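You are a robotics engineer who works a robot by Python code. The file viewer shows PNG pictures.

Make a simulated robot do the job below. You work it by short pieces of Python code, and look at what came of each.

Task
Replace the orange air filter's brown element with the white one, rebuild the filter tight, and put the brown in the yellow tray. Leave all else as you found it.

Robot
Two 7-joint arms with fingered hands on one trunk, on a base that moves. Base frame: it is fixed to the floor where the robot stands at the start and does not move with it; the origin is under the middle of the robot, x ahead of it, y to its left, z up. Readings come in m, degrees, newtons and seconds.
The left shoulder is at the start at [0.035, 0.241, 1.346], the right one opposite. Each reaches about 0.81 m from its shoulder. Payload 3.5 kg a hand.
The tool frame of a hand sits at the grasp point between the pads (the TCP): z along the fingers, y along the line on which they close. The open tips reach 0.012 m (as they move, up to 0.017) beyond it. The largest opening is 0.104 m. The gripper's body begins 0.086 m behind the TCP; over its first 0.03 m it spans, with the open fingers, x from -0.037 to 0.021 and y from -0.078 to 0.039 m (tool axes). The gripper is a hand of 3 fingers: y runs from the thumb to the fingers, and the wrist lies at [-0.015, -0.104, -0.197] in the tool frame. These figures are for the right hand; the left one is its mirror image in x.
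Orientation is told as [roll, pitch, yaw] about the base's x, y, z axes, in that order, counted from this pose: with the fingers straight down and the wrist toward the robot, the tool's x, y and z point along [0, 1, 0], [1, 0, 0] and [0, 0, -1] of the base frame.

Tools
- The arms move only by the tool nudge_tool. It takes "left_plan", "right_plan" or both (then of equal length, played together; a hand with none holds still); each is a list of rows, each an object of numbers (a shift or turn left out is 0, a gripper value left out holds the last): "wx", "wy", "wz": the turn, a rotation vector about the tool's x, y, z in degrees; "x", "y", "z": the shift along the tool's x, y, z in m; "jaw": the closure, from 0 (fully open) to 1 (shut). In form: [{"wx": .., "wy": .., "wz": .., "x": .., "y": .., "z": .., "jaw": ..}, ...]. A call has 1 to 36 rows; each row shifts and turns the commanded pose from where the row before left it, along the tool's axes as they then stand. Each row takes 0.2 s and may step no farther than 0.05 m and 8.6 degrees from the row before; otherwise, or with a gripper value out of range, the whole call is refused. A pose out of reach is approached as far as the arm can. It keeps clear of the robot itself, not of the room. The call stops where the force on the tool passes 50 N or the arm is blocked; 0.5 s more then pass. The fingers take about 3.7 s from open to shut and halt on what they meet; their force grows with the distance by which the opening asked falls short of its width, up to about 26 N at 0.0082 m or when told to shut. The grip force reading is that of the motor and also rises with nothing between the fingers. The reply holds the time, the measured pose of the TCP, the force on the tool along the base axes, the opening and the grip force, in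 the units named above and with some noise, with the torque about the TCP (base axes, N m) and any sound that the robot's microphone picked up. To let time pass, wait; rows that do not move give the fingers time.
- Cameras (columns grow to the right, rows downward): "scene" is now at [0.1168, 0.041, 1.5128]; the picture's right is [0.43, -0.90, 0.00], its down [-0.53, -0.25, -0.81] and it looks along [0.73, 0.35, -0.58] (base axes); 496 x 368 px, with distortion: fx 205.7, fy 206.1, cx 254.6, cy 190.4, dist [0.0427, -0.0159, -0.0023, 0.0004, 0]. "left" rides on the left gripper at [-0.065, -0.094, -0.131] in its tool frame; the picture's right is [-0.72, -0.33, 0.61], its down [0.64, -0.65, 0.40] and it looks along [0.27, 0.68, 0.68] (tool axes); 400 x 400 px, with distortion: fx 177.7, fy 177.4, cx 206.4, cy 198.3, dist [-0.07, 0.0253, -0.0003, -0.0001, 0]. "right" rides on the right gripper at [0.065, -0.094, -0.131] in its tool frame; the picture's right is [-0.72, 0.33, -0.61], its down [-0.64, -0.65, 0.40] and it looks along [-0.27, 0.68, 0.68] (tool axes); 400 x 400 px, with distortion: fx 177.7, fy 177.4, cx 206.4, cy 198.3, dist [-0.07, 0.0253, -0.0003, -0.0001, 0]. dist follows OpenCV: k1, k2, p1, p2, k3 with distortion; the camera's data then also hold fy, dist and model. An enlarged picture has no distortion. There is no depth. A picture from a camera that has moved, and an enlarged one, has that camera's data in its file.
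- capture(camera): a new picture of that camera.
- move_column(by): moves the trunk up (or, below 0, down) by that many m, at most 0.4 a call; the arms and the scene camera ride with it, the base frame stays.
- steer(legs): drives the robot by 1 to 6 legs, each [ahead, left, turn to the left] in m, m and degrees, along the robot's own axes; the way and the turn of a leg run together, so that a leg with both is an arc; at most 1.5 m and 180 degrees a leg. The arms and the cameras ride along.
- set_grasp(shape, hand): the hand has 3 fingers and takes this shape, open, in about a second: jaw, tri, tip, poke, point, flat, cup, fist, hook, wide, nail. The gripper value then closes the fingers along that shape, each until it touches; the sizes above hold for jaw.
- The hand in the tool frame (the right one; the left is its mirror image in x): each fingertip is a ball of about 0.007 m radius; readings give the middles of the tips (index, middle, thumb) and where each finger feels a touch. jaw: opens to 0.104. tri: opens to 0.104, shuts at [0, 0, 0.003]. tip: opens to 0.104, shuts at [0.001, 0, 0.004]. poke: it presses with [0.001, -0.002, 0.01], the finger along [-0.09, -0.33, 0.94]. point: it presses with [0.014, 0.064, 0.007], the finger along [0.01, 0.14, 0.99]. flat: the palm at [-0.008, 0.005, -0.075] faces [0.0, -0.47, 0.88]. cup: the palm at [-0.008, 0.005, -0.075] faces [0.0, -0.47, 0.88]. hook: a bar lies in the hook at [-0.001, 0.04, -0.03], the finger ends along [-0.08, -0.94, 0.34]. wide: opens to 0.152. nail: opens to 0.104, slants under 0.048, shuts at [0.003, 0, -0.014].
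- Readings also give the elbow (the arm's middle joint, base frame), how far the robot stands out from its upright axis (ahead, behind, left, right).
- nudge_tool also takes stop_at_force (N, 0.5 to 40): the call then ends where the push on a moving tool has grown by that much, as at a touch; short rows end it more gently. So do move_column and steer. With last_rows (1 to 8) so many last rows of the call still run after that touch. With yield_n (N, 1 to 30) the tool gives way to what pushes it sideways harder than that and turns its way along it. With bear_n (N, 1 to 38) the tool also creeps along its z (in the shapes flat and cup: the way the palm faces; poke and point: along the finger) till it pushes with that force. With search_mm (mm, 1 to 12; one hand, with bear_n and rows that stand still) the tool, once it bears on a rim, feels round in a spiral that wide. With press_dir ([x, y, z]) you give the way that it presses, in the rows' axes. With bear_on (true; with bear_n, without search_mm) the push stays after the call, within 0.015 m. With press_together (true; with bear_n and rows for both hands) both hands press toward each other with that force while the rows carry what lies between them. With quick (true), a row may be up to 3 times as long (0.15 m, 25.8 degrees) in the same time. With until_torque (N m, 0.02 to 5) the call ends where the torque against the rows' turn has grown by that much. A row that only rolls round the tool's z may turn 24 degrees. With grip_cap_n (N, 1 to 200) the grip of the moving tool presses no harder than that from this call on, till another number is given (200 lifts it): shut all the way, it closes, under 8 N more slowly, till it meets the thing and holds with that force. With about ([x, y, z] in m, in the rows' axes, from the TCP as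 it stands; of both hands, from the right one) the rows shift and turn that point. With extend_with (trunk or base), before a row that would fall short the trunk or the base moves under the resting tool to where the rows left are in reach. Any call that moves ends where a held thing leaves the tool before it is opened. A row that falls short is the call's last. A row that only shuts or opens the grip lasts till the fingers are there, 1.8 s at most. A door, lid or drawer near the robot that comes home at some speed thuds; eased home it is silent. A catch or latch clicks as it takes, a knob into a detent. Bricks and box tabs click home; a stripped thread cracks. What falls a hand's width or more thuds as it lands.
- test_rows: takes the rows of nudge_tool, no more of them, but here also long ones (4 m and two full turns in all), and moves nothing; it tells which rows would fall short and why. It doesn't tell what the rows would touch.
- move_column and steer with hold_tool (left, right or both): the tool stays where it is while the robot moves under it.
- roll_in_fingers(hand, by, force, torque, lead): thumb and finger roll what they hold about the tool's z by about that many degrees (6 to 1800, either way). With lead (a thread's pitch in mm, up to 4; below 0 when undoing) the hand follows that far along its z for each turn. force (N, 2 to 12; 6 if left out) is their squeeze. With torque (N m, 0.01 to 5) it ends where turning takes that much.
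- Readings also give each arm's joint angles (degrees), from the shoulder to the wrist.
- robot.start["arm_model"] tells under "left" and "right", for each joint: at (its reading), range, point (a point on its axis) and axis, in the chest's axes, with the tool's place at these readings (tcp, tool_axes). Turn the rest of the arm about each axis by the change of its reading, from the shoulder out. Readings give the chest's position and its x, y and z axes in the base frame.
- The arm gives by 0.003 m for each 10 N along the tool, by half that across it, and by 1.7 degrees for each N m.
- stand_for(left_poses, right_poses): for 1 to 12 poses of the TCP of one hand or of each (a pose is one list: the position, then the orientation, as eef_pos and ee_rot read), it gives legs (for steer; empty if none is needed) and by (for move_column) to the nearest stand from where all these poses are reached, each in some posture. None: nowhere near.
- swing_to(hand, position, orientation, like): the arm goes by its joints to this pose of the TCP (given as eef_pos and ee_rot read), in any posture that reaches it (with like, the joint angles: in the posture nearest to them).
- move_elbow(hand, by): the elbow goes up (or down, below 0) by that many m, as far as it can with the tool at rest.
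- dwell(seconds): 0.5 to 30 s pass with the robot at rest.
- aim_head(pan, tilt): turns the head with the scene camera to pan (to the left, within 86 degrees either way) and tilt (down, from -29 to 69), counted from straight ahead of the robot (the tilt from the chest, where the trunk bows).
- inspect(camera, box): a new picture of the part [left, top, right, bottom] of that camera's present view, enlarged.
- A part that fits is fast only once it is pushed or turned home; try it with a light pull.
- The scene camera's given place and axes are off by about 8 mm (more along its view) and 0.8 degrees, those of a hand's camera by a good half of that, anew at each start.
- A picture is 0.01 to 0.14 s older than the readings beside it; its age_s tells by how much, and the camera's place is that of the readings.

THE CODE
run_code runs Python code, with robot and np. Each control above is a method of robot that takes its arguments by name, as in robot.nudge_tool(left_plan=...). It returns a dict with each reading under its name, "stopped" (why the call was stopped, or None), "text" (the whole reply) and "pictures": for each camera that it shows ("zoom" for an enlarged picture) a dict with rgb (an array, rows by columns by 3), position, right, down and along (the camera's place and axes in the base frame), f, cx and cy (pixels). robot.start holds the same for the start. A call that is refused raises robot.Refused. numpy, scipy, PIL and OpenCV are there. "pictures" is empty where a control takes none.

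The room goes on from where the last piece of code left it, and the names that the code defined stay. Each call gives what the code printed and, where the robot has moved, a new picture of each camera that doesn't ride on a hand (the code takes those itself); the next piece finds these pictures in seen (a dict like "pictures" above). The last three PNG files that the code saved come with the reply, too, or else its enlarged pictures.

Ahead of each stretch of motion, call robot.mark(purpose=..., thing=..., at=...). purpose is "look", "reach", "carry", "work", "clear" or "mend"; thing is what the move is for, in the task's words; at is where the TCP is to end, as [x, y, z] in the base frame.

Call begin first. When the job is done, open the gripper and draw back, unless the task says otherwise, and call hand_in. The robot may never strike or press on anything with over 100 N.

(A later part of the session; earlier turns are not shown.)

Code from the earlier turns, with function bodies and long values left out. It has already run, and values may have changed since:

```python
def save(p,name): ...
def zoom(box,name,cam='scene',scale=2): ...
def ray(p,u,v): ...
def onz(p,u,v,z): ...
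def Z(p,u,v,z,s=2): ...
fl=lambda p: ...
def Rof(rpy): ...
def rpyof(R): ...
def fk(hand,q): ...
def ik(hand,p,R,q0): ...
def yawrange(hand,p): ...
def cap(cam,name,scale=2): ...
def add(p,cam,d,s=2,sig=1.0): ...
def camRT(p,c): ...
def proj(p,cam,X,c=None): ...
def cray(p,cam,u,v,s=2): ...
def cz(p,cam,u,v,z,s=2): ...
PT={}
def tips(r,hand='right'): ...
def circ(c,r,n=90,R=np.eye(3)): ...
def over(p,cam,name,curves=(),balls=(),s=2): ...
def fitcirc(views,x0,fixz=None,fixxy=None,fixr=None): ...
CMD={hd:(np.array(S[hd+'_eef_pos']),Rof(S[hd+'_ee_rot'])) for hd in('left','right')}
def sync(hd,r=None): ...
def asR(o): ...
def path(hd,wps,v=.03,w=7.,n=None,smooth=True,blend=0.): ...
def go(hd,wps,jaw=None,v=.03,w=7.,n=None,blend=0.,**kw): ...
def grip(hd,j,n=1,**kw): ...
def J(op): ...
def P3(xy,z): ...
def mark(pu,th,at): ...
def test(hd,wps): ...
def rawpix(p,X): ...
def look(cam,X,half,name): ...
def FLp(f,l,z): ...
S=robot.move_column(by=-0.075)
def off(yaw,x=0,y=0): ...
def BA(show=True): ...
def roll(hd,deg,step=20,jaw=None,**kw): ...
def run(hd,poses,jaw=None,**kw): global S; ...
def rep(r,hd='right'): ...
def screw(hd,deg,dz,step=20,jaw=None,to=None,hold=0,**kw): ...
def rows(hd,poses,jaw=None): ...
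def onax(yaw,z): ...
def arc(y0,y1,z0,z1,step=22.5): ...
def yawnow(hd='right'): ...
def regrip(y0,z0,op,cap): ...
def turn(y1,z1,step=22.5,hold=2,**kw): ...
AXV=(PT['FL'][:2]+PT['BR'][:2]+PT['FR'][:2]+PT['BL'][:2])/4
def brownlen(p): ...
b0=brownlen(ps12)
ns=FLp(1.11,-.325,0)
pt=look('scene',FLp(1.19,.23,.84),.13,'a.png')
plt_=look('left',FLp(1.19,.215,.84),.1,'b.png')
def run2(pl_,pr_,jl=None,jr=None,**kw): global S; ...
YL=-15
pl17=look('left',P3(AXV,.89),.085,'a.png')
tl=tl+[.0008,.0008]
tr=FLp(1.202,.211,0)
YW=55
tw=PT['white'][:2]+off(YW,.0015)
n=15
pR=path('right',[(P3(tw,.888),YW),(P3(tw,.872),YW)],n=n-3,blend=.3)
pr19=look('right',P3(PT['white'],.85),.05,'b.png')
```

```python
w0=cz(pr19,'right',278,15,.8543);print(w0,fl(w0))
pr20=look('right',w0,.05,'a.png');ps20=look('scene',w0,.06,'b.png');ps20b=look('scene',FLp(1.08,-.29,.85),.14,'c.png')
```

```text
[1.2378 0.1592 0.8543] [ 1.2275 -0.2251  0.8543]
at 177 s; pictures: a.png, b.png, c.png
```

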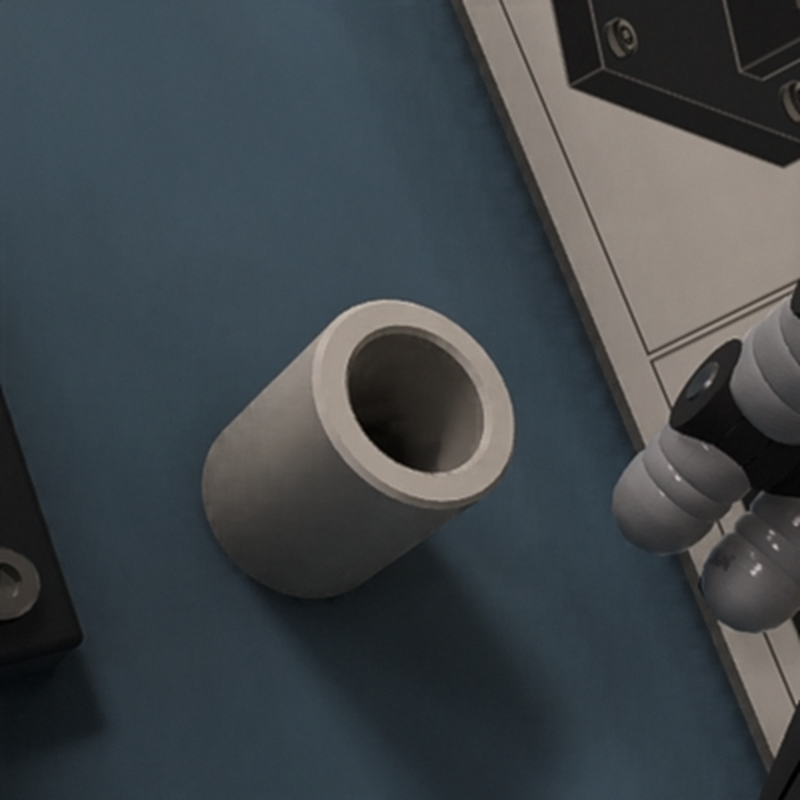

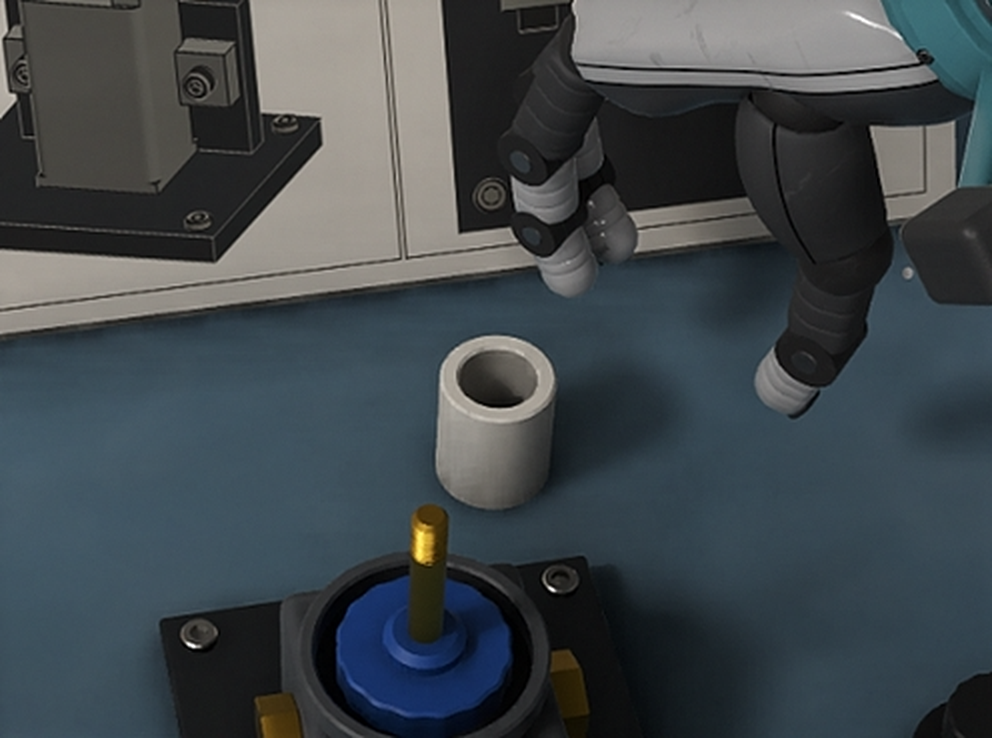

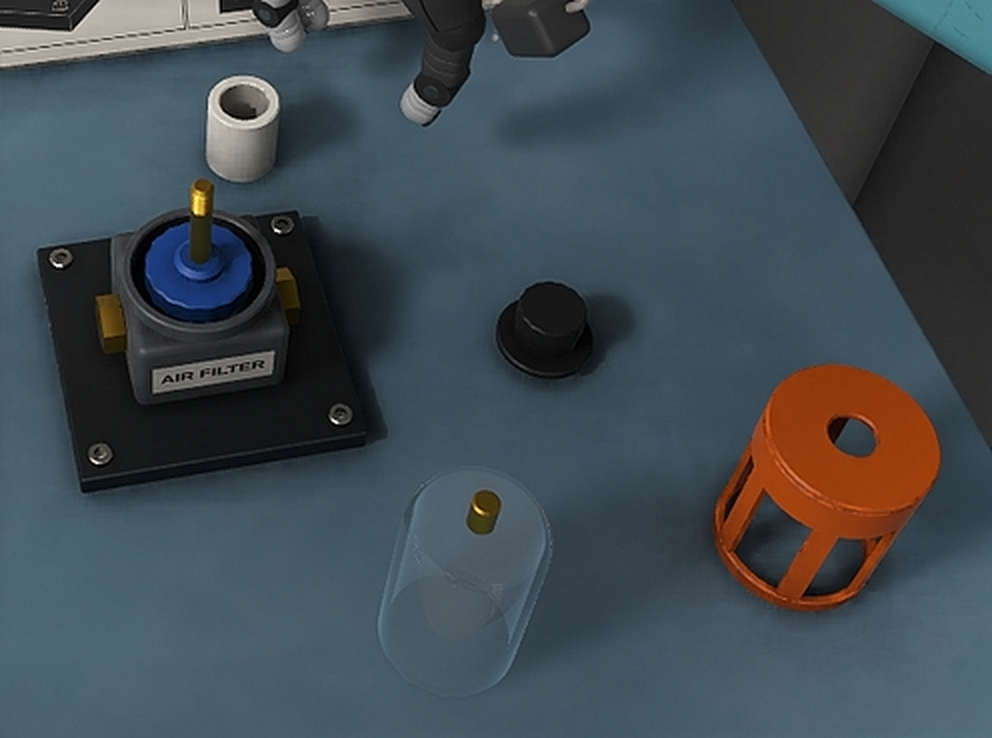

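```python
w1=fitcirc([(pr20,'right',[(348,385),(395,326),(484,412),(435,473)])],[*w0,.01],fixz=.8543)
w2=fitcirc([(ps20,'scene',[(457,378),(497,349),(538,378),(497,408)])],[*w0,.01],fixz=.8543);print(w1,w2)
W=(w1[0][:2]+w2[0][:2])/2
tw=W+off(YW,.0015)
mark('clear','brown element',FLp(1.1,.2,.96))
grip('left',J(.044))
mark('reach','white element',P3(tw,.847))
CMD['right']=(CMD['right'][0]+[-.001,.0015,0],CMD['right'][1])
n=9
run2(path('left',[(P3(tr,.92),-25),(FLp(1.11,.2,.97),-10)],n=n,blend=.8),path('right',[(P3((tw+CMD['right'][0][:2])/2,.884),YW),(P3(tw,.878),YW),(P3(tw,.868),YW)],n=n,blend=.2))
pr21=look('right',P3(W,.85),.05,'b.png');ps21=look('scene',P3(tr,.85),.1,'c.png')
over(pr21,'right','b.png',[circ(P3(W,.8543),.015)],tips(S))
```

```text
(array([1.2382, 0.1587, 0.8543, 0.0104]), np.float64(0.2594640401362598)) (array([1.2366, 0.1584, 0.8543, 0.0103]), np.float64(0.127085960307664))
t 178.2 stop None | eef_pos=[1.0816, 0.5651, 0.8498] ee_rot=[0.0, 0.0, -25.1] force=[-0.1, -0.5, 0.3] ft_torque=[-0.01, 0.0, 0.0] opening=0.0422 grip_force=0.1
    ['left_mean force: [-0.03, 0.0, 0.26]']
    cmd [1.0808 0.5668 0.8501] [  0.   0. -25.]
t 180.5 stop None | eef_pos=[0.9966, 0.528, 0.9695] ee_rot=[0.2, 0.1, -10.1] force=[0.8, 1.0, 0.0] ft_torque=[0.03, -0.01, 0.01] opening=0.0419 grip_force=0.0
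    cmd [0.9965 0.5283 0.97  ]
t 180.5 stop None | eef_pos=[1.2358, 0.16, 0.8689] ee_rot=[0.1, -0.2, 55.0] force=[0.5, 0.8, 0.6] ft_torque=[-0.03, -0.01, 0.01] opening=0.0489 grip_force=0.0
    cmd [1.2362 0.1594 0.868 ]
at 180 s; pictures: scene, c.png, b.png
```

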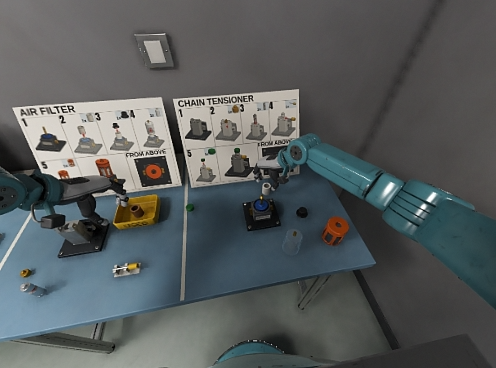

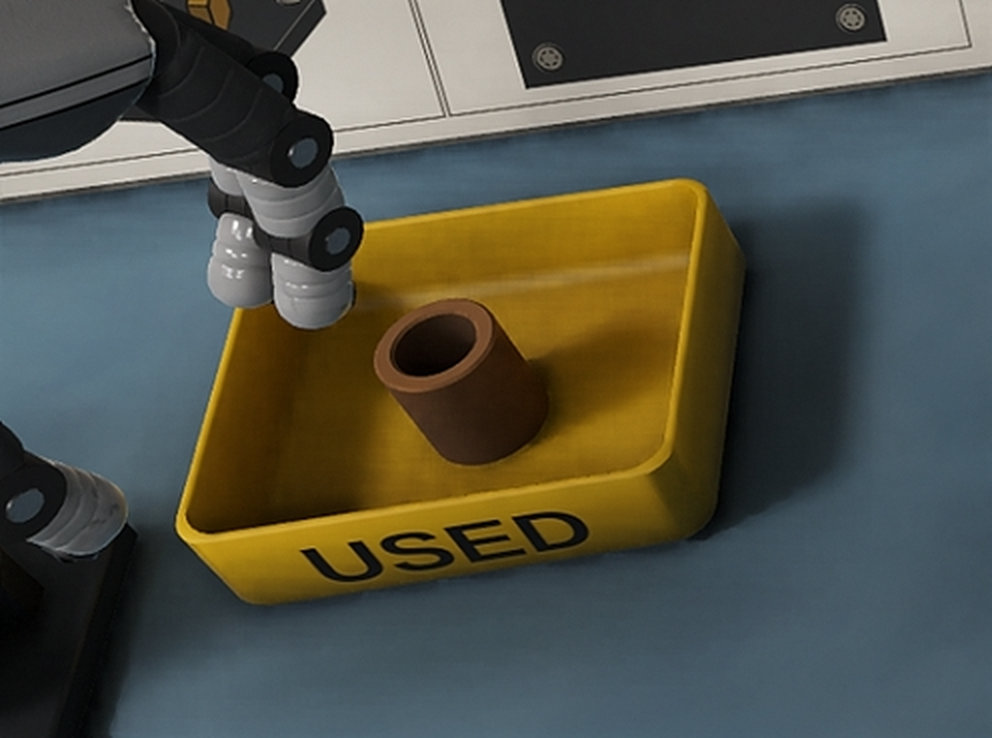

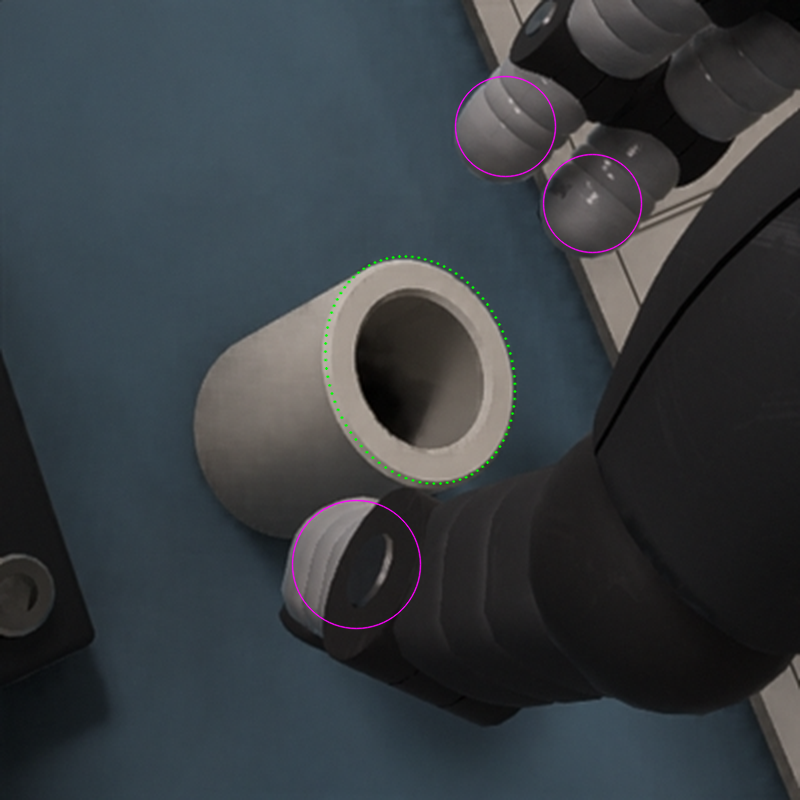

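```python
go('right',[(P3(tw,.8465),YW)],v=.011)
grip('right',1,grip_cap_n=10);zw=S['right_eef_pos'][2]
if .015<S['right_opening']<.03:
    mark('carry','white element',P3(AXV,.905))
    t=AXV+off(80,.0015)
    go('right',[(P3(tw,.935),60),(P3(tw*.7+t*.3,.972),68),(P3(t,.970),80),(P3(t,.958),80)],v=.022,blend=.6)
pr22=look('right',P3(AXV,.92),.06,'a.png');ps22=look('scene',P3(AXV,.92),.06,'b.png');st22=S
c=np.array(S['right_eef_pos'])+P3(off(80,-.0015),0);dz=c[2]-zw
cv=[circ(P3(AXV,.8543+dz),.015),circ(P3(AXV,.82+dz),.015),circ(P3(AXV,.8752),.0255)]
over(pr22,'right','a.png',cv);over(ps22,'scene','b.png',cv)
```

```text
t 181.3 stop None | eef_pos=[1.2348, 0.1597, 0.8452] ee_rot=[0.2, -0.1, 55.0] force=[-0.1, 0.2, -0.4] ft_torque=[-0.03, 0.01, 0.0] opening=0.0489 grip_force=0.2
    cmd [1.2362 0.1594 0.8465] [ 0.  0. 55.]
t 183.1 stop None | eef_pos=[1.2346, 0.1594, 0.846] ee_rot=[0.1, -0.2, 55.0] force=[0.1, -0.8, 0.0] ft_torque=[0.03, -0.04, 0.03] opening=0.0212 grip_force=7.0
    ['right_mean force: [-0.04, 0.02, 0.29]', 'right_touch: [[0.0044, 0.0129, 0.0029], [-0.0093, 0.0117, 0.0038], [0.0007, -0.0147, 0.0022]]']
    cmd [1.2362 0.1594 0.8465] [ 0.  0. 55.]
t 185.9 stop None | eef_pos=[1.1319, 0.1666, 0.9565] ee_rot=[0.0, -0.1, 80.0] force=[-0.8, -0.4, 0.0] ft_torque=[0.02, -0.03, 0.02] opening=0.0201 grip_force=7.4
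    ['right_touch: [[0.0035, 0.0128, 0.0039], [-0.0092, 0.0113, 0.0047], [-0.0012, -0.0164, 0.0031]]']
    cmd [1.1323 0.1668 0.958 ] [ 0.  0. 80.]
at 186 s; pictures: scene, a.png, b.png
```

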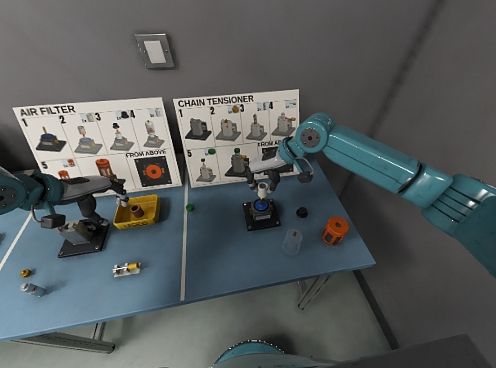

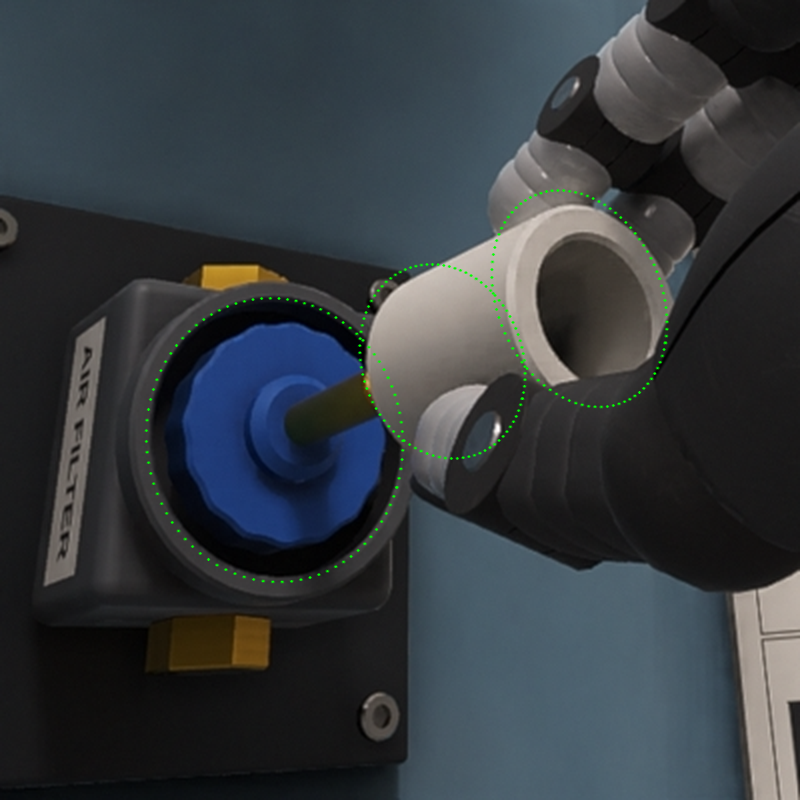

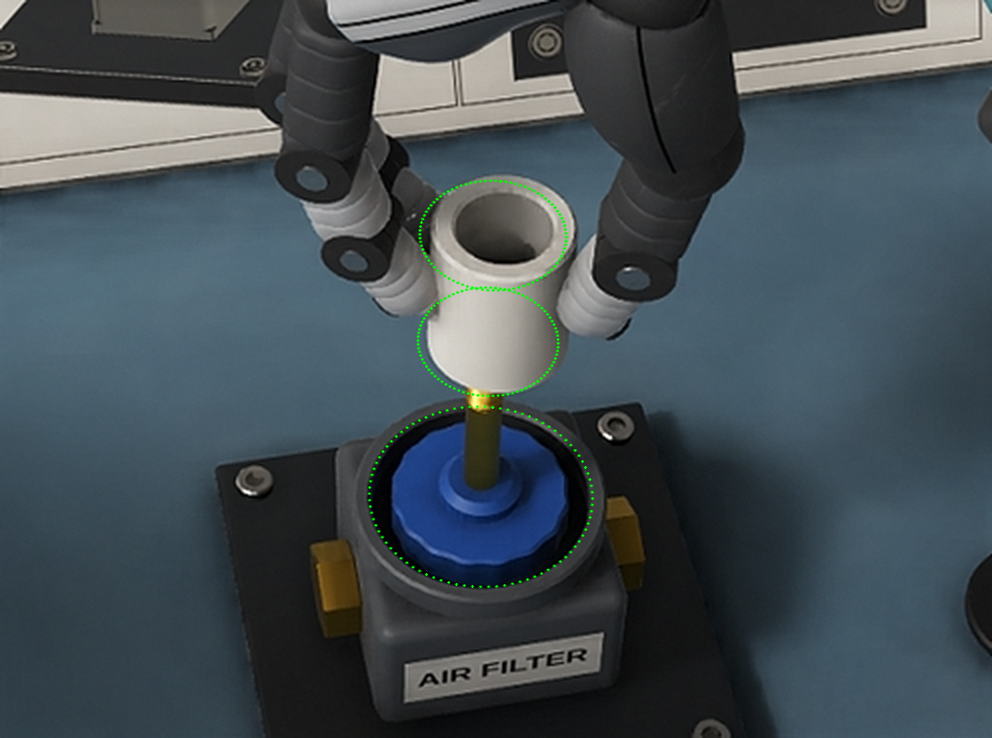

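```python
f1=fitcirc([(pr22,'right',[(537,290),(583,234),(655,322)]),(ps22,'scene',[(454,227),(503,191),(553,227),(503,265)])],[*AXV,.965,.01],fixz=.8543+dz);print(f1,dz)
d=AXV-f1[0][:2];print(d);assert np.linalg.norm(d)<.004
t=CMD['right'][0][:2]+d
go('right',[(P3(t,.951),80),(P3(t,.915),80)],v=.01)
pr23=look('right',P3(AXV,.9),.05,'c.png')
go('right',[(P3(t,.898),80)],v=.0025,stop_at_force=4)
pr23=look('right',P3(AXV,.9),.05,'a.png');ps23=look('scene',P3(AXV,.89),.06,'b.png')
cv=[circ(P3(AXV,.913),.015),circ(P3(AXV,.8785),.015),circ(P3(AXV,.8752),.0255)]
over(pr23,'right','a.png',cv);over(ps23,'scene','b.png',cv)
```

```text
(array([1.1362, 0.165 , 0.9648, 0.0104]), np.float64(0.8085395807011526)) 0.11050000000000004
[-0.0025  0.0015]
t 187.4 stop None | eef_pos=[1.1281, 0.1685, 0.9136] ee_rot=[0.1, -0.1, 79.9] force=[0.2, -0.5, -0.2] ft_torque=[0.01, 0.0, 0.0] opening=0.0209 grip_force=6.5
    ['right_touch: [[0.0035, 0.0119, 0.0045], [-0.009, 0.0117, 0.0034], [0.0003, -0.0162, 0.0026]]']
    cmd [1.1298 0.1684 0.915 ] [ 0.  0. 80.]
t 189.4 stop stopped in row 7 (right hand): the force on the tool changed by as much as was asked; the commanded pose now lies on the row's line, as far along as the tool got | eef_pos=[1.131, 0.1691, 0.9042] ee_rot=[-0.1, -0.2, 79.9] force=[2.0, -0.4, 0.8] ft_torque=[0.02, -0.05, 0.03] opening=0.0202 grip_force=9.8
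    ['right_touch: [[0.0025, 0.0128, 0.0036], [-0.0089, 0.0121, 0.0035], [-0.0003, -0.0158, 0.0028]]']
    cmd [1.1298 0.1684 0.9042] [ 0.  0. 80.]
at 189 s; pictures: scene, c.png, a.png, b.png
```

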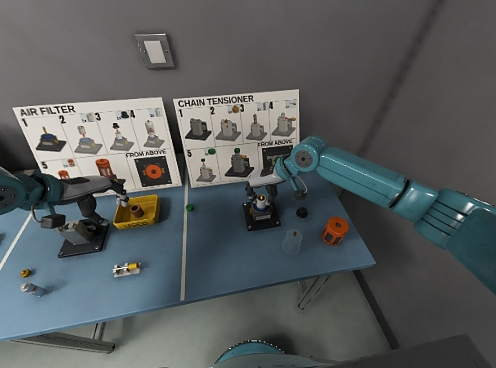

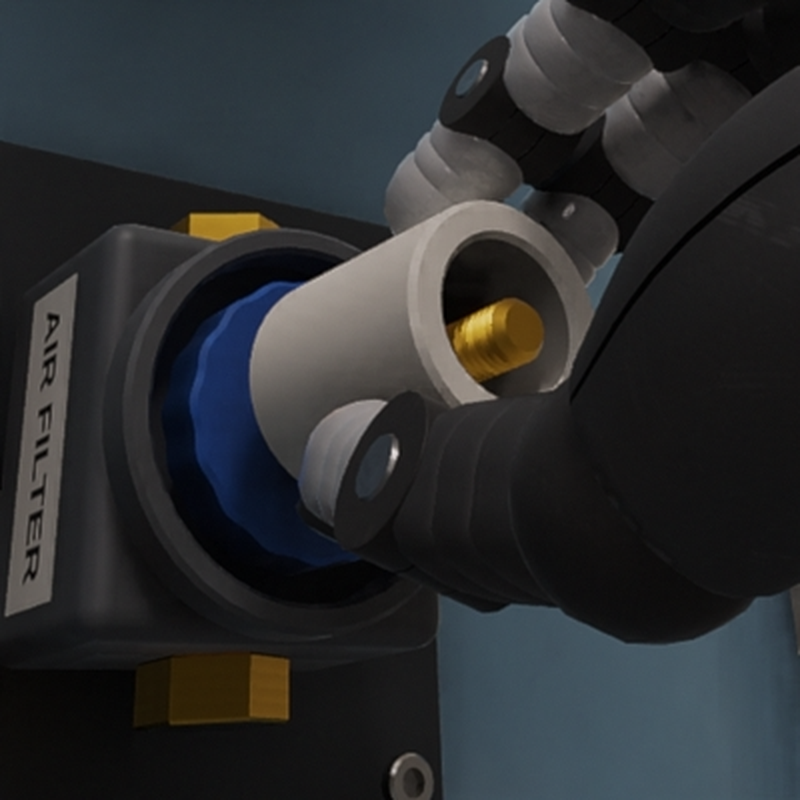

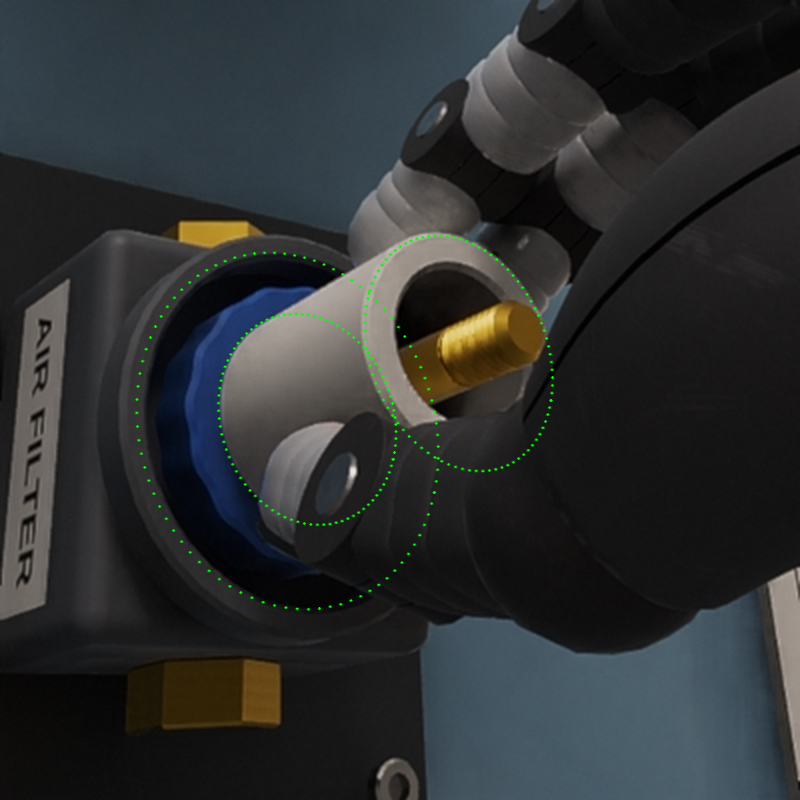

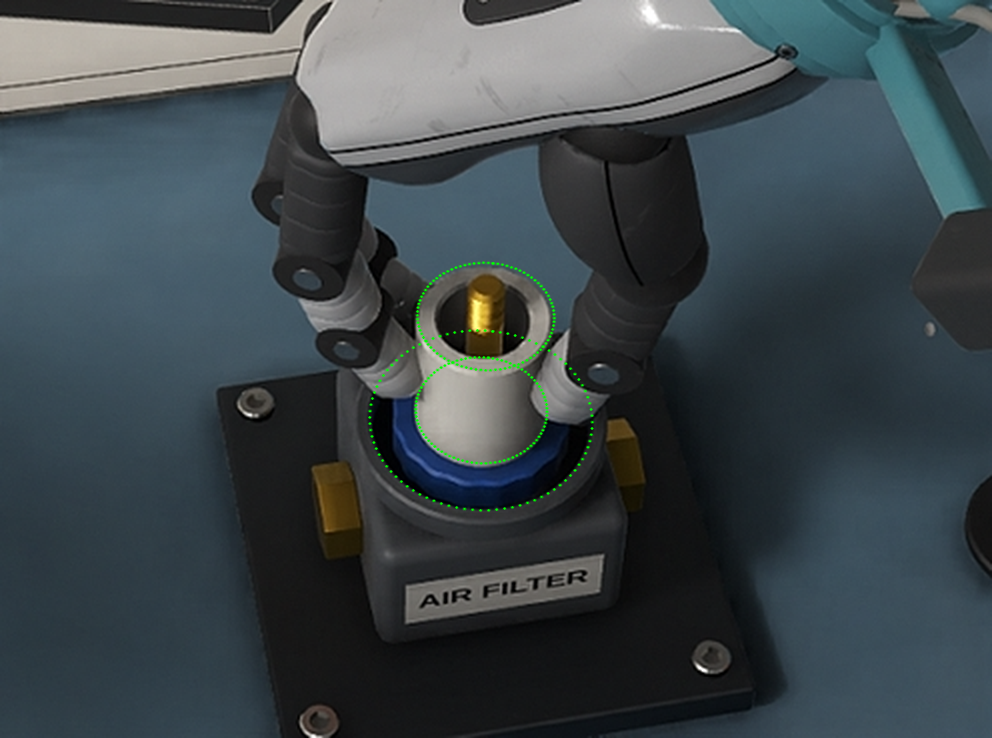

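```python
fn=fitcirc([(ps20b,'scene',[(516,310),(552,281),(588,310),(551,338)])],[1.155,.03,.844,.013],fixz=.8445);print(fn)
N=fn[0][:2];tn=N+off(80,.0022,.0008)
mark('clear','white element',P3(AXV,.945))
grip('right',J(.044))
mark('reach','black nut of the air filter',P3(tn,.842))
p=CMD['right'][0]
go('right',[(P3(p,.95),80),(P3(tn*.6+p[:2]*.4,.945),80),(P3(tn,.895),80),(P3(tn,.865),80)],v=.022,blend=.6)
pr24=look('right',P3(N,.84),.045,'a.png');ps24=look('scene',P3((N+AXV)/2,.86),.075,'b.png')
cv=[circ(P3(N,.8445),.0128),circ(P3(N,.8273),.019)]
over(pr24,'right','a.png',cv,tips(S));over(ps24,'scene','b.png',cv)
```

```text
(array([1.154 , 0.0303, 0.8445, 0.0138]), np.float64(0.18391771229158727))
t 190.7 stop None | eef_pos=[1.1293, 0.1685, 0.904] ee_rot=[0.0, -0.1, 79.9] force=[0.6, -0.8, -0.4] ft_torque=[-0.01, 0.01, 0.01] opening=0.0412 grip_force=0.0
    ['right_mean force: [0.77, 0.02, 0.4]']
    cmd [1.1298 0.1684 0.9042] [ 0.  0. 80.]
t 193.5 stop None | eef_pos=[1.1525, 0.032, 0.864] ee_rot=[0.0, -0.2, 79.9] force=[-0.1, 0.1, -0.1] ft_torque=[0.0, 0.03, 0.02] opening=0.0412 grip_force=0.1
    cmd [1.152  0.0315 0.865 ] [ 0.  0. 80.]
at 194 s; pictures: scene, a.png, b.png
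```

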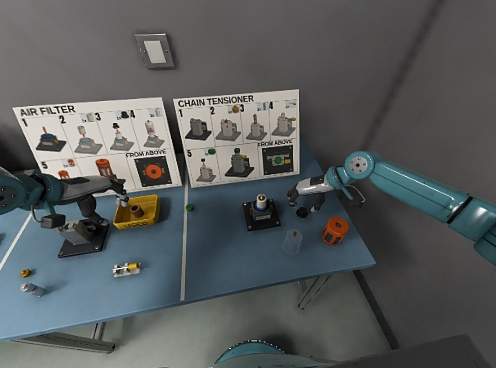

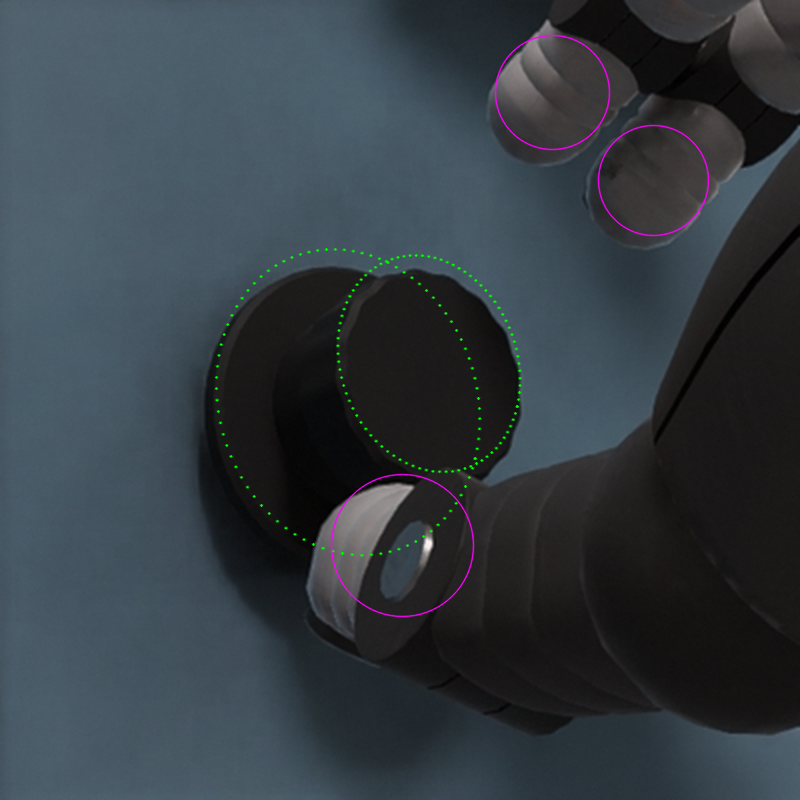

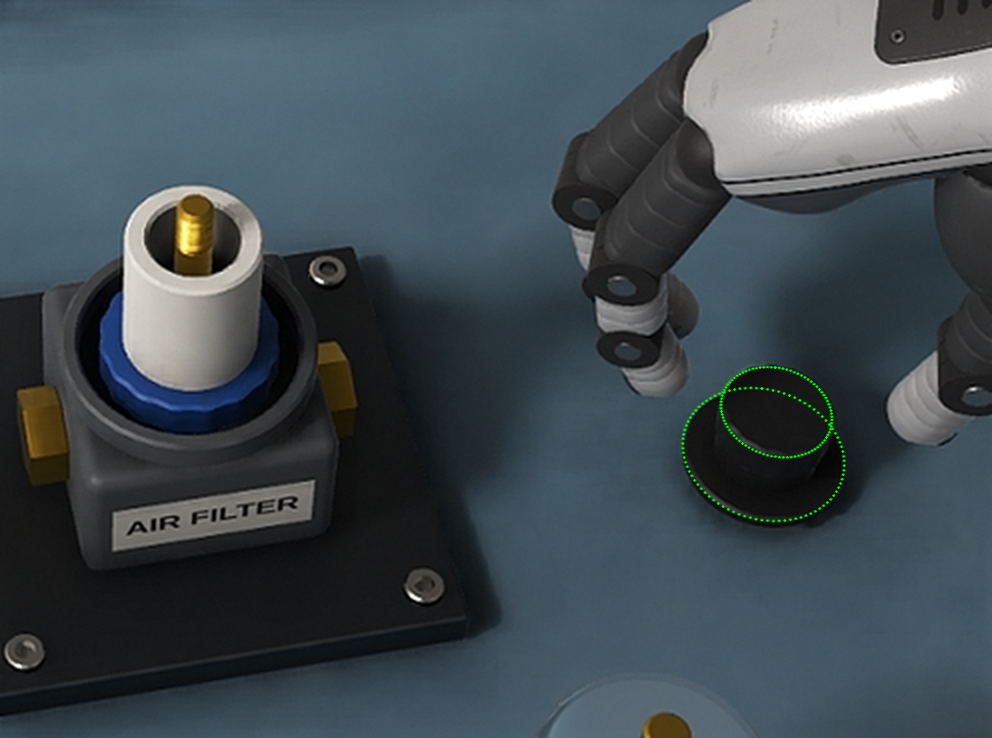

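```python
go('right',[(P3(tn+[.0003,-.0006],.8428),80)],v=.011)
grip('right',1,grip_cap_n=12);znp=S['right_eef_pos'][2]
pr25=look('right',P3(N,.84),.045,'c.png');st25=S
if .012<S['right_opening']<.028:
    mark('carry','black nut of the air filter',P3(AXV,.94))
    t=AXV+off(110,.0022,.0005)
    go('right',[(P3(tn,.915),85),(P3(tn*.65+t*.35,.964),97),(P3(t,.964),110),(P3(t,.953),110)],v=.022,blend=.6)
pr26=look('right',P3(AXV,.925),.055,'a.png');ps26=look('scene',P3(AXV,.915),.06,'b.png');st26=S
dz=S['right_eef_pos'][2]-znp
cv=[circ(P3(AXV,.8445+dz),.0128),circ(P3(AXV,.8273+dz),.019),circ(P3(AXV,.8752),.0255),circ(P3(AXV,.913),.015)]
over(pr26,'right','a.png',cv);over(ps26,'scene','b.png',cv)
```

```text
t 194.7 stop None | eef_pos=[1.1522, 0.0316, 0.8422] ee_rot=[0.0, -0.1, 79.9] force=[0.0, 0.1, 0.6] ft_torque=[0.0, 0.0, -0.03] opening=0.0412 grip_force=0.0
    cmd [1.1523 0.0309 0.8428] [ 0.  0. 80.]
t 196.5 stop None | eef_pos=[1.1522, 0.0314, 0.8423] ee_rot=[0.0, -0.1, 79.9] force=[-1.0, 0.0, 0.4] ft_torque=[0.01, 0.01, 0.0] opening=0.0178 grip_force=8.4
    ['right_mean force: [-0.09, 0.01, 0.01]', 'right_touch: [[0.0037, 0.0109, 0.0043], [-0.0087, 0.012, 0.0042], [-0.0017, -0.0122, 0.0027]]']
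    cmd [1.1523 0.0309 0.8428] [ 0.  0. 80.]
t 199.3 stop None | eef_pos=[1.1297, 0.1664, 0.953] ee_rot=[0.0, -0.1, 109.6] force=[-0.5, 0.1, 0.5] ft_torque=[-0.02, -0.01, 0.0] opening=0.0178 grip_force=8.6
    ['right_touch: [[0.0037, 0.011, 0.0037], [-0.0096, 0.0116, 0.0039], [-0.0011, -0.0122, 0.0025]]']
    cmd [1.1315 0.1663 0.953 ] [  0.   0. 110.]
at 199 s; pictures: scene, c.png, a.png, b.png
```

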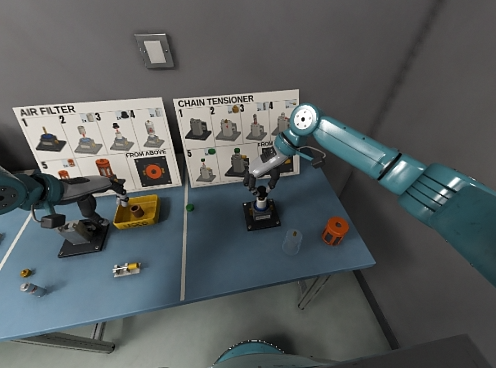

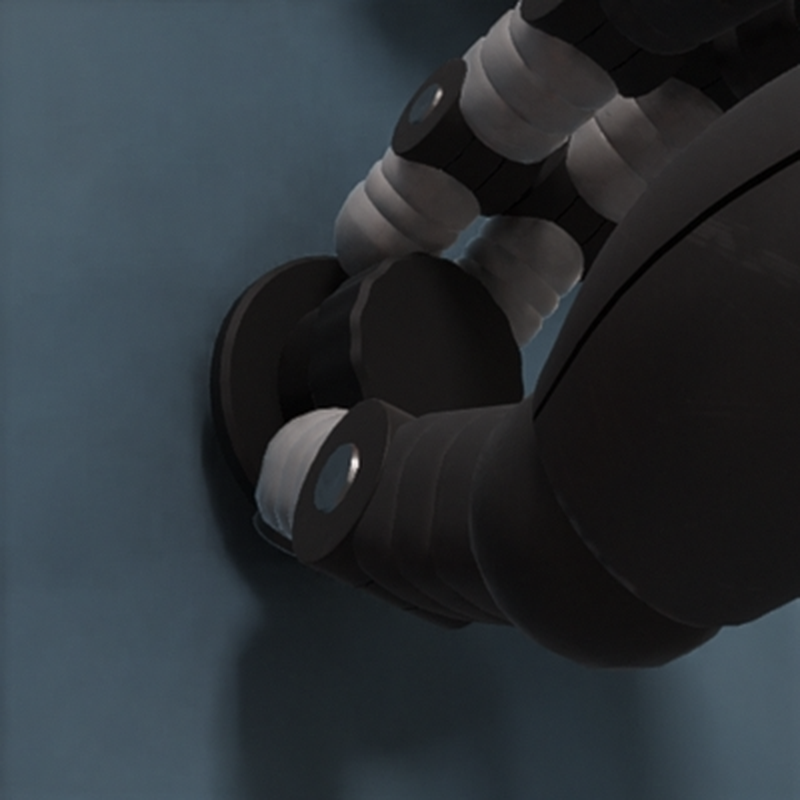

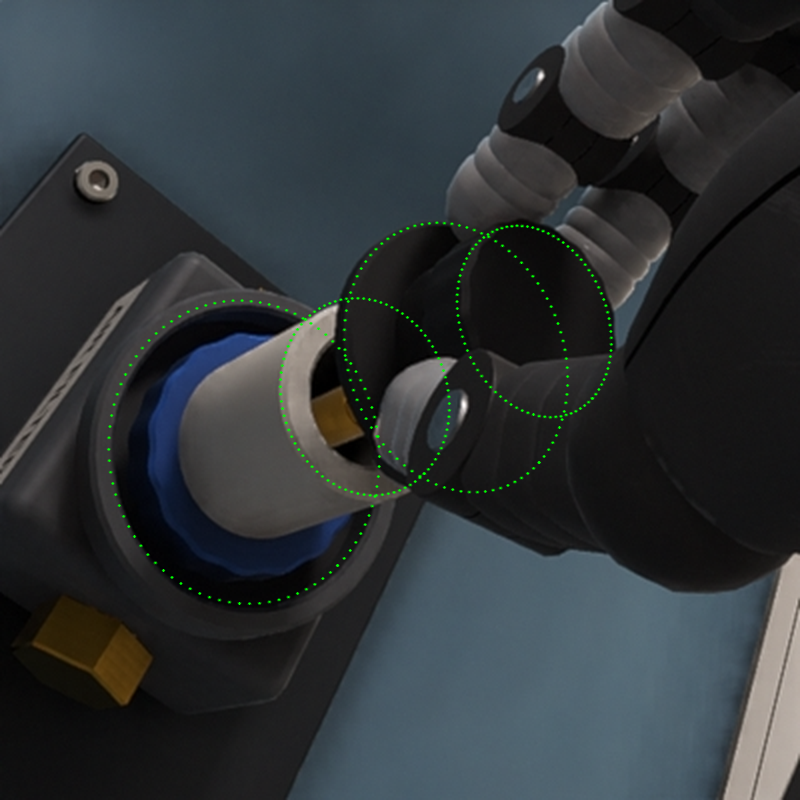

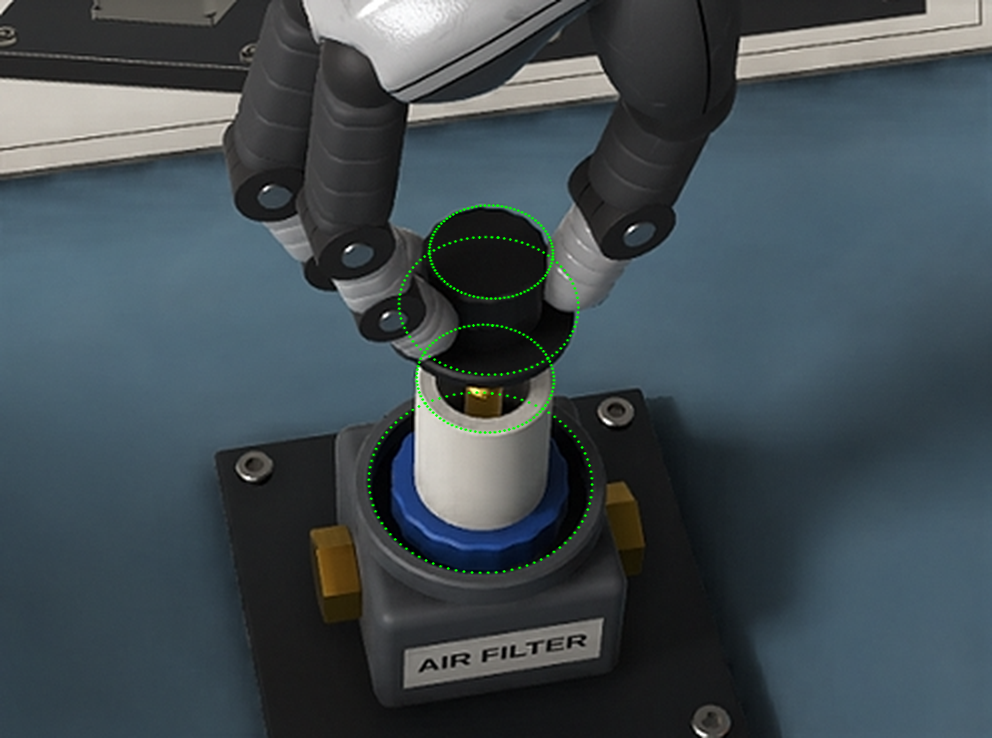

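```python
TOFF=[.0022,0];AX=np.array([1.1345,.1664])
run('right',arc(110,150,.953,.948,14))
pr27=look('right',P3(AXV,.925),.055,'c.png')
dz=S['right_eef_pos'][2]-znp
cv=[circ(P3(AXV,.8445+dz),.0128),circ(P3(AXV,.8273+dz),.019),circ(P3(AXV,.8752),.0255),circ(P3(AXV,.913),.015)]
over(pr27,'right','c.png',cv)
go('right',[(onax(150,.932)[0],150)],v=.0025,stop_at_force=3.5)
pr27=look('right',P3(AXV,.925),.055,'a.png');ps27=look('scene',P3(AXV,.915),.06,'b.png')
dz=S['right_eef_pos'][2]-znp
cv=[circ(P3(AXV,.8445+dz),.0128),circ(P3(AXV,.8273+dz),.019),circ(P3(AXV,.8752),.0255)]
over(pr27,'right','a.png',cv);over(ps27,'scene','b.png',cv);print(.8445+dz)
```

```text
Traceback (most recent call last):
  File "code45", line 2, in <module>
    run('right',arc(110,150,.953,.948,14))
    ~~~^^^^^^^^^^^^^^^^^^^^^^^^^^^^^^^^^^^
  File "code22", line 4, in run
    S=robot.nudge_tool(**{hd+'_plan':rows(hd,poses,jaw)},**kw)
Refused: row 1 steps farther than a row can; nothing moved
at 199 s; pictures: scene
```

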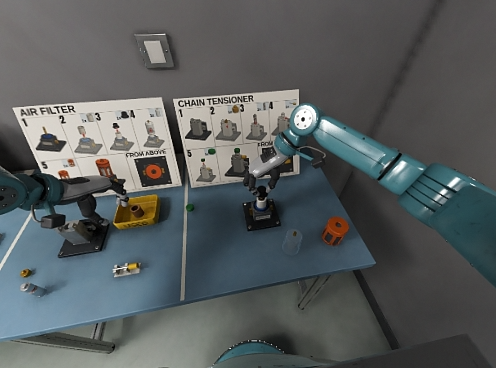

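```python
run('right',arc(110,150,.953,.948,8))
pr27=look('right',P3(AXV,.925),.055,'c.png')
dz=S['right_eef_pos'][2]-znp
cv=[circ(P3(AXV,.8445+dz),.0128),circ(P3(AXV,.8273+dz),.019),circ(P3(AXV,.8752),.0255),circ(P3(AXV,.913),.015)]
over(pr27,'right','c.png',cv)
go('right',[(onax(150,.932)[0],150)],v=.0025,stop_at_force=3.5)
pr27=look('right',P3(AXV,.925),.055,'a.png');ps27=look('scene',P3(AXV,.915),.06,'b.png')
dz=S['right_eef_pos'][2]-znp
cv=[circ(P3(AXV,.8445+dz),.0128),circ(P3(AXV,.8273+dz),.019),circ(P3(AXV,.8752),.0255)]
over(pr27,'right','a.png',cv);over(ps27,'scene','b.png',cv);print(.8445+dz)
```

```text
t 200.7 stop None | eef_pos=[1.1333, 0.164, 0.9475] ee_rot=[-0.4, -0.3, 150.3] force=[-0.5, -0.6, -0.1] ft_torque=[0.0, 0.01, 0.0] opening=0.0182 grip_force=8.6
    ['right_touch: [[0.0035, 0.0108, 0.0044], [-0.0086, 0.0118, 0.0039], [-0.0014, -0.0117, 0.0026]]']
    cmd [1.1334 0.1645 0.948 ] [  0.   0. 150.]
t 202.8 stop stopped in row 8 (right hand): the force on the tool changed by as much as was asked; the commanded pose now lies on the row's line, as far along as the tool got | eef_pos=[1.1334, 0.1615, 0.9369] ee_rot=[-0.4, -0.2, 150.1] force=[0.2, -0.7, 1.8] ft_torque=[-0.01, 0.04, 0.03] opening=0.0181 grip_force=11.0
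    ['right_touch: [[0.0043, 0.011, 0.0041], [-0.0095, 0.0124, 0.0037], [-0.0011, -0.0113, 0.0033]]']
    cmd [1.1334 0.1645 0.9369] [  0.   0. 150.]
0.9390999999999999
at 203 s; pictures: scene, c.png, a.png, b.png
```

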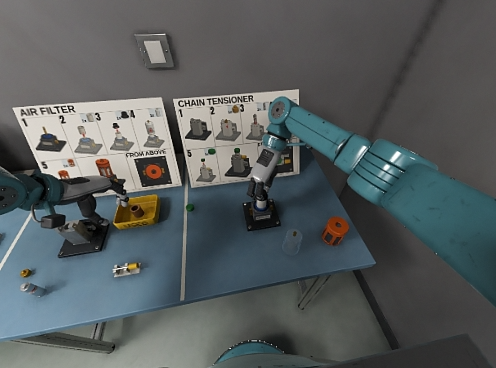

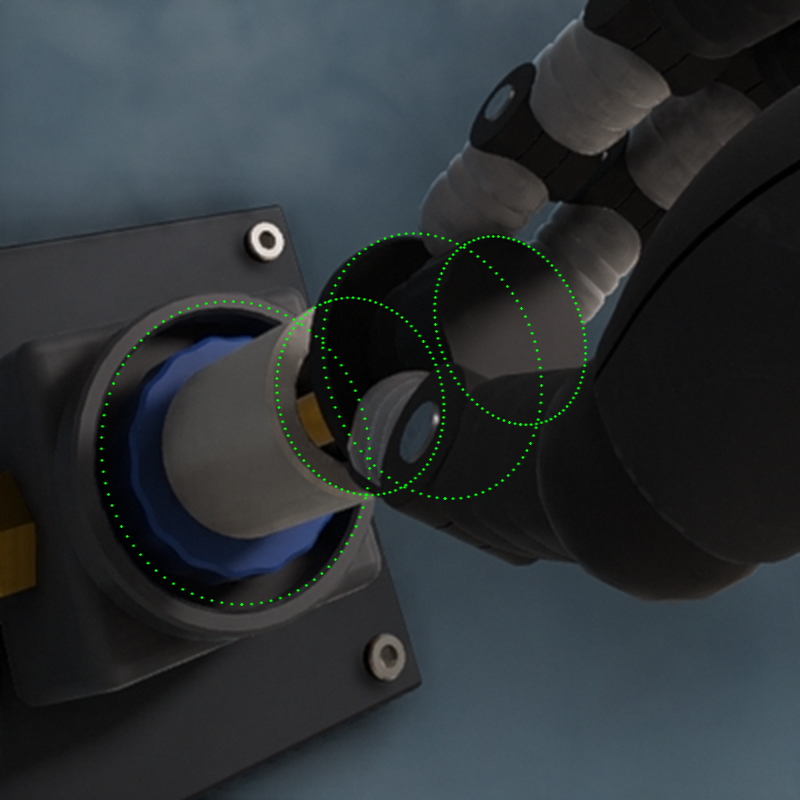

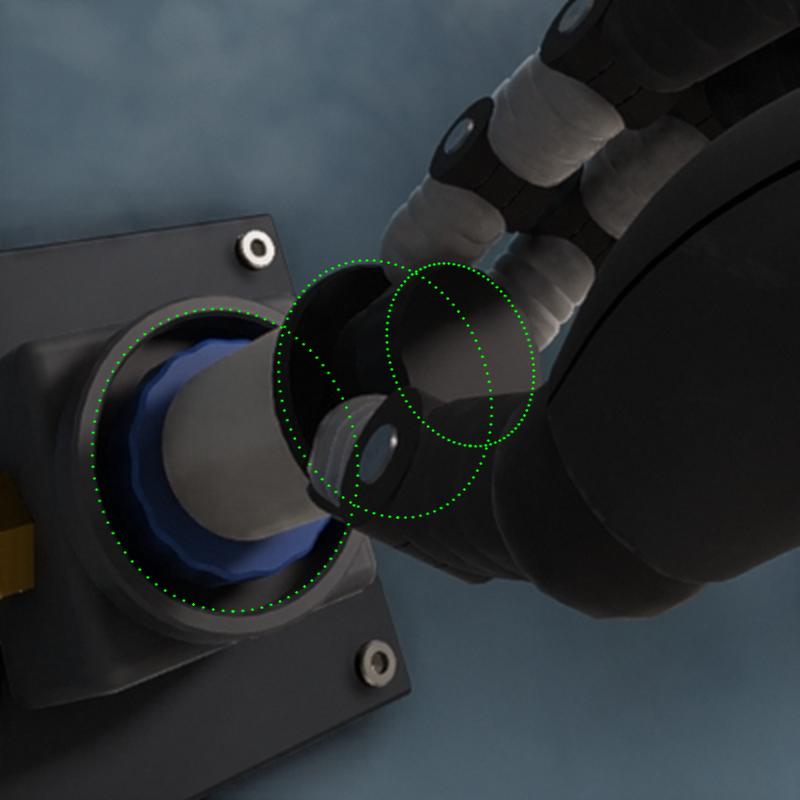

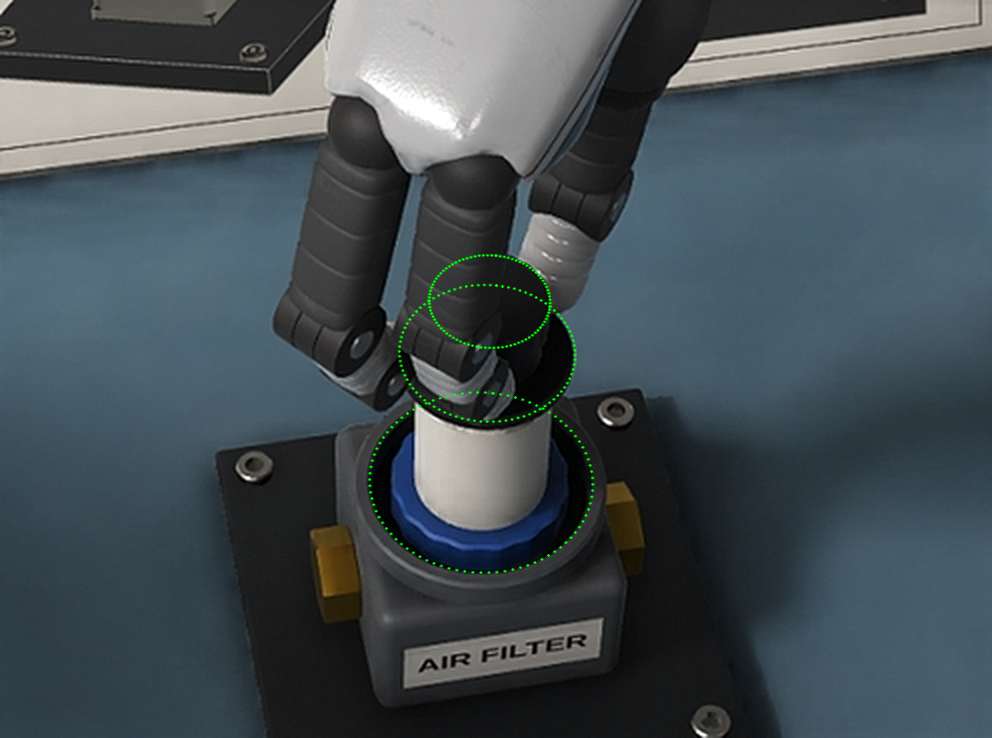

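```python
def whitelen(p):
    c=proj(p,'scene',P3(AXV,.895)+[-.015,-.001,0]);u=int(round(c[0]));v=int(round(c[1]))
    col=p['rgb'][v-30:v+36,u-6:u-1].astype(float).mean(1);m=np.clip((col[:,0]-60)/70,0,1)
    return m.sum()/np.linalg.norm(proj(p,'scene',P3(AXV,.915))-proj(p,'scene',P3(AXV,.916)))
print(whitelen(ps27)-b0)
def regrip(y0,z0,op,cap):
    a=arc(yawnow(),y0,CMD['right'][0][2],z0)
    e=CMD['right'][0]-onax(yawnow(),CMD['right'][0][2])[0]
    a=[(p+e*(1-(i+1)/len(a)),R) for i,(p,R) in enumerate(a)]
    return run('right',[CMD['right']]+a+[a[-1]],[J(op)]*(1+len(a))+[1],grip_cap_n=cap)
mark('work','black nut of the air filter',P3(AX,.933))
turn(-30,.9355,step=18,until_torque=.15);tin=180
pr28=look('right',P3(AXV,.925),.055,'a.png')
if not S['stopped']:
    regrip(150,.9372,.037,12)
ps28=look('scene',P3(AXV,.915),.06,'b.png');print(whitelen(ps28)-b0)
```

```text
6.4733727451111065
t 205.7 stop None | eef_pos=[1.1359, 0.1686, 0.9359] ee_rot=[0.3, 0.2, -30.4] force=[0.7, 2.7, 1.6] ft_torque=[0.01, 0.02, 0.01] opening=0.0183 grip_force=12.3
    ['right_mean force: [1.69, 3.19, 1.54]', 'right_touch: [[0.0039, 0.0105, 0.0044], [-0.0092, 0.0118, 0.0041], [-0.0016, -0.0122, 0.0032]]']
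    cmd [1.1356 0.1683 0.9355] [  0.   0. -30.]
t 211.1 stop None | eef_pos=[1.1341, 0.1635, 0.9356] ee_rot=[0.0, -0.2, 150.0] force=[-2.0, -2.1, -0.4] ft_torque=[0.0, 0.0, -0.01] opening=0.0183 grip_force=11.6
    ['right_touch: [[0.0038, 0.0105, 0.0041], [-0.0089, 0.0122, 0.004], [-0.0005, -0.0118, 0.0028]]']
    cmd [1.1334 0.1645 0.9372] [  0.   0. 150.]
5.699986798033727
at 211 s; pictures: scene, a.png, b.png
```

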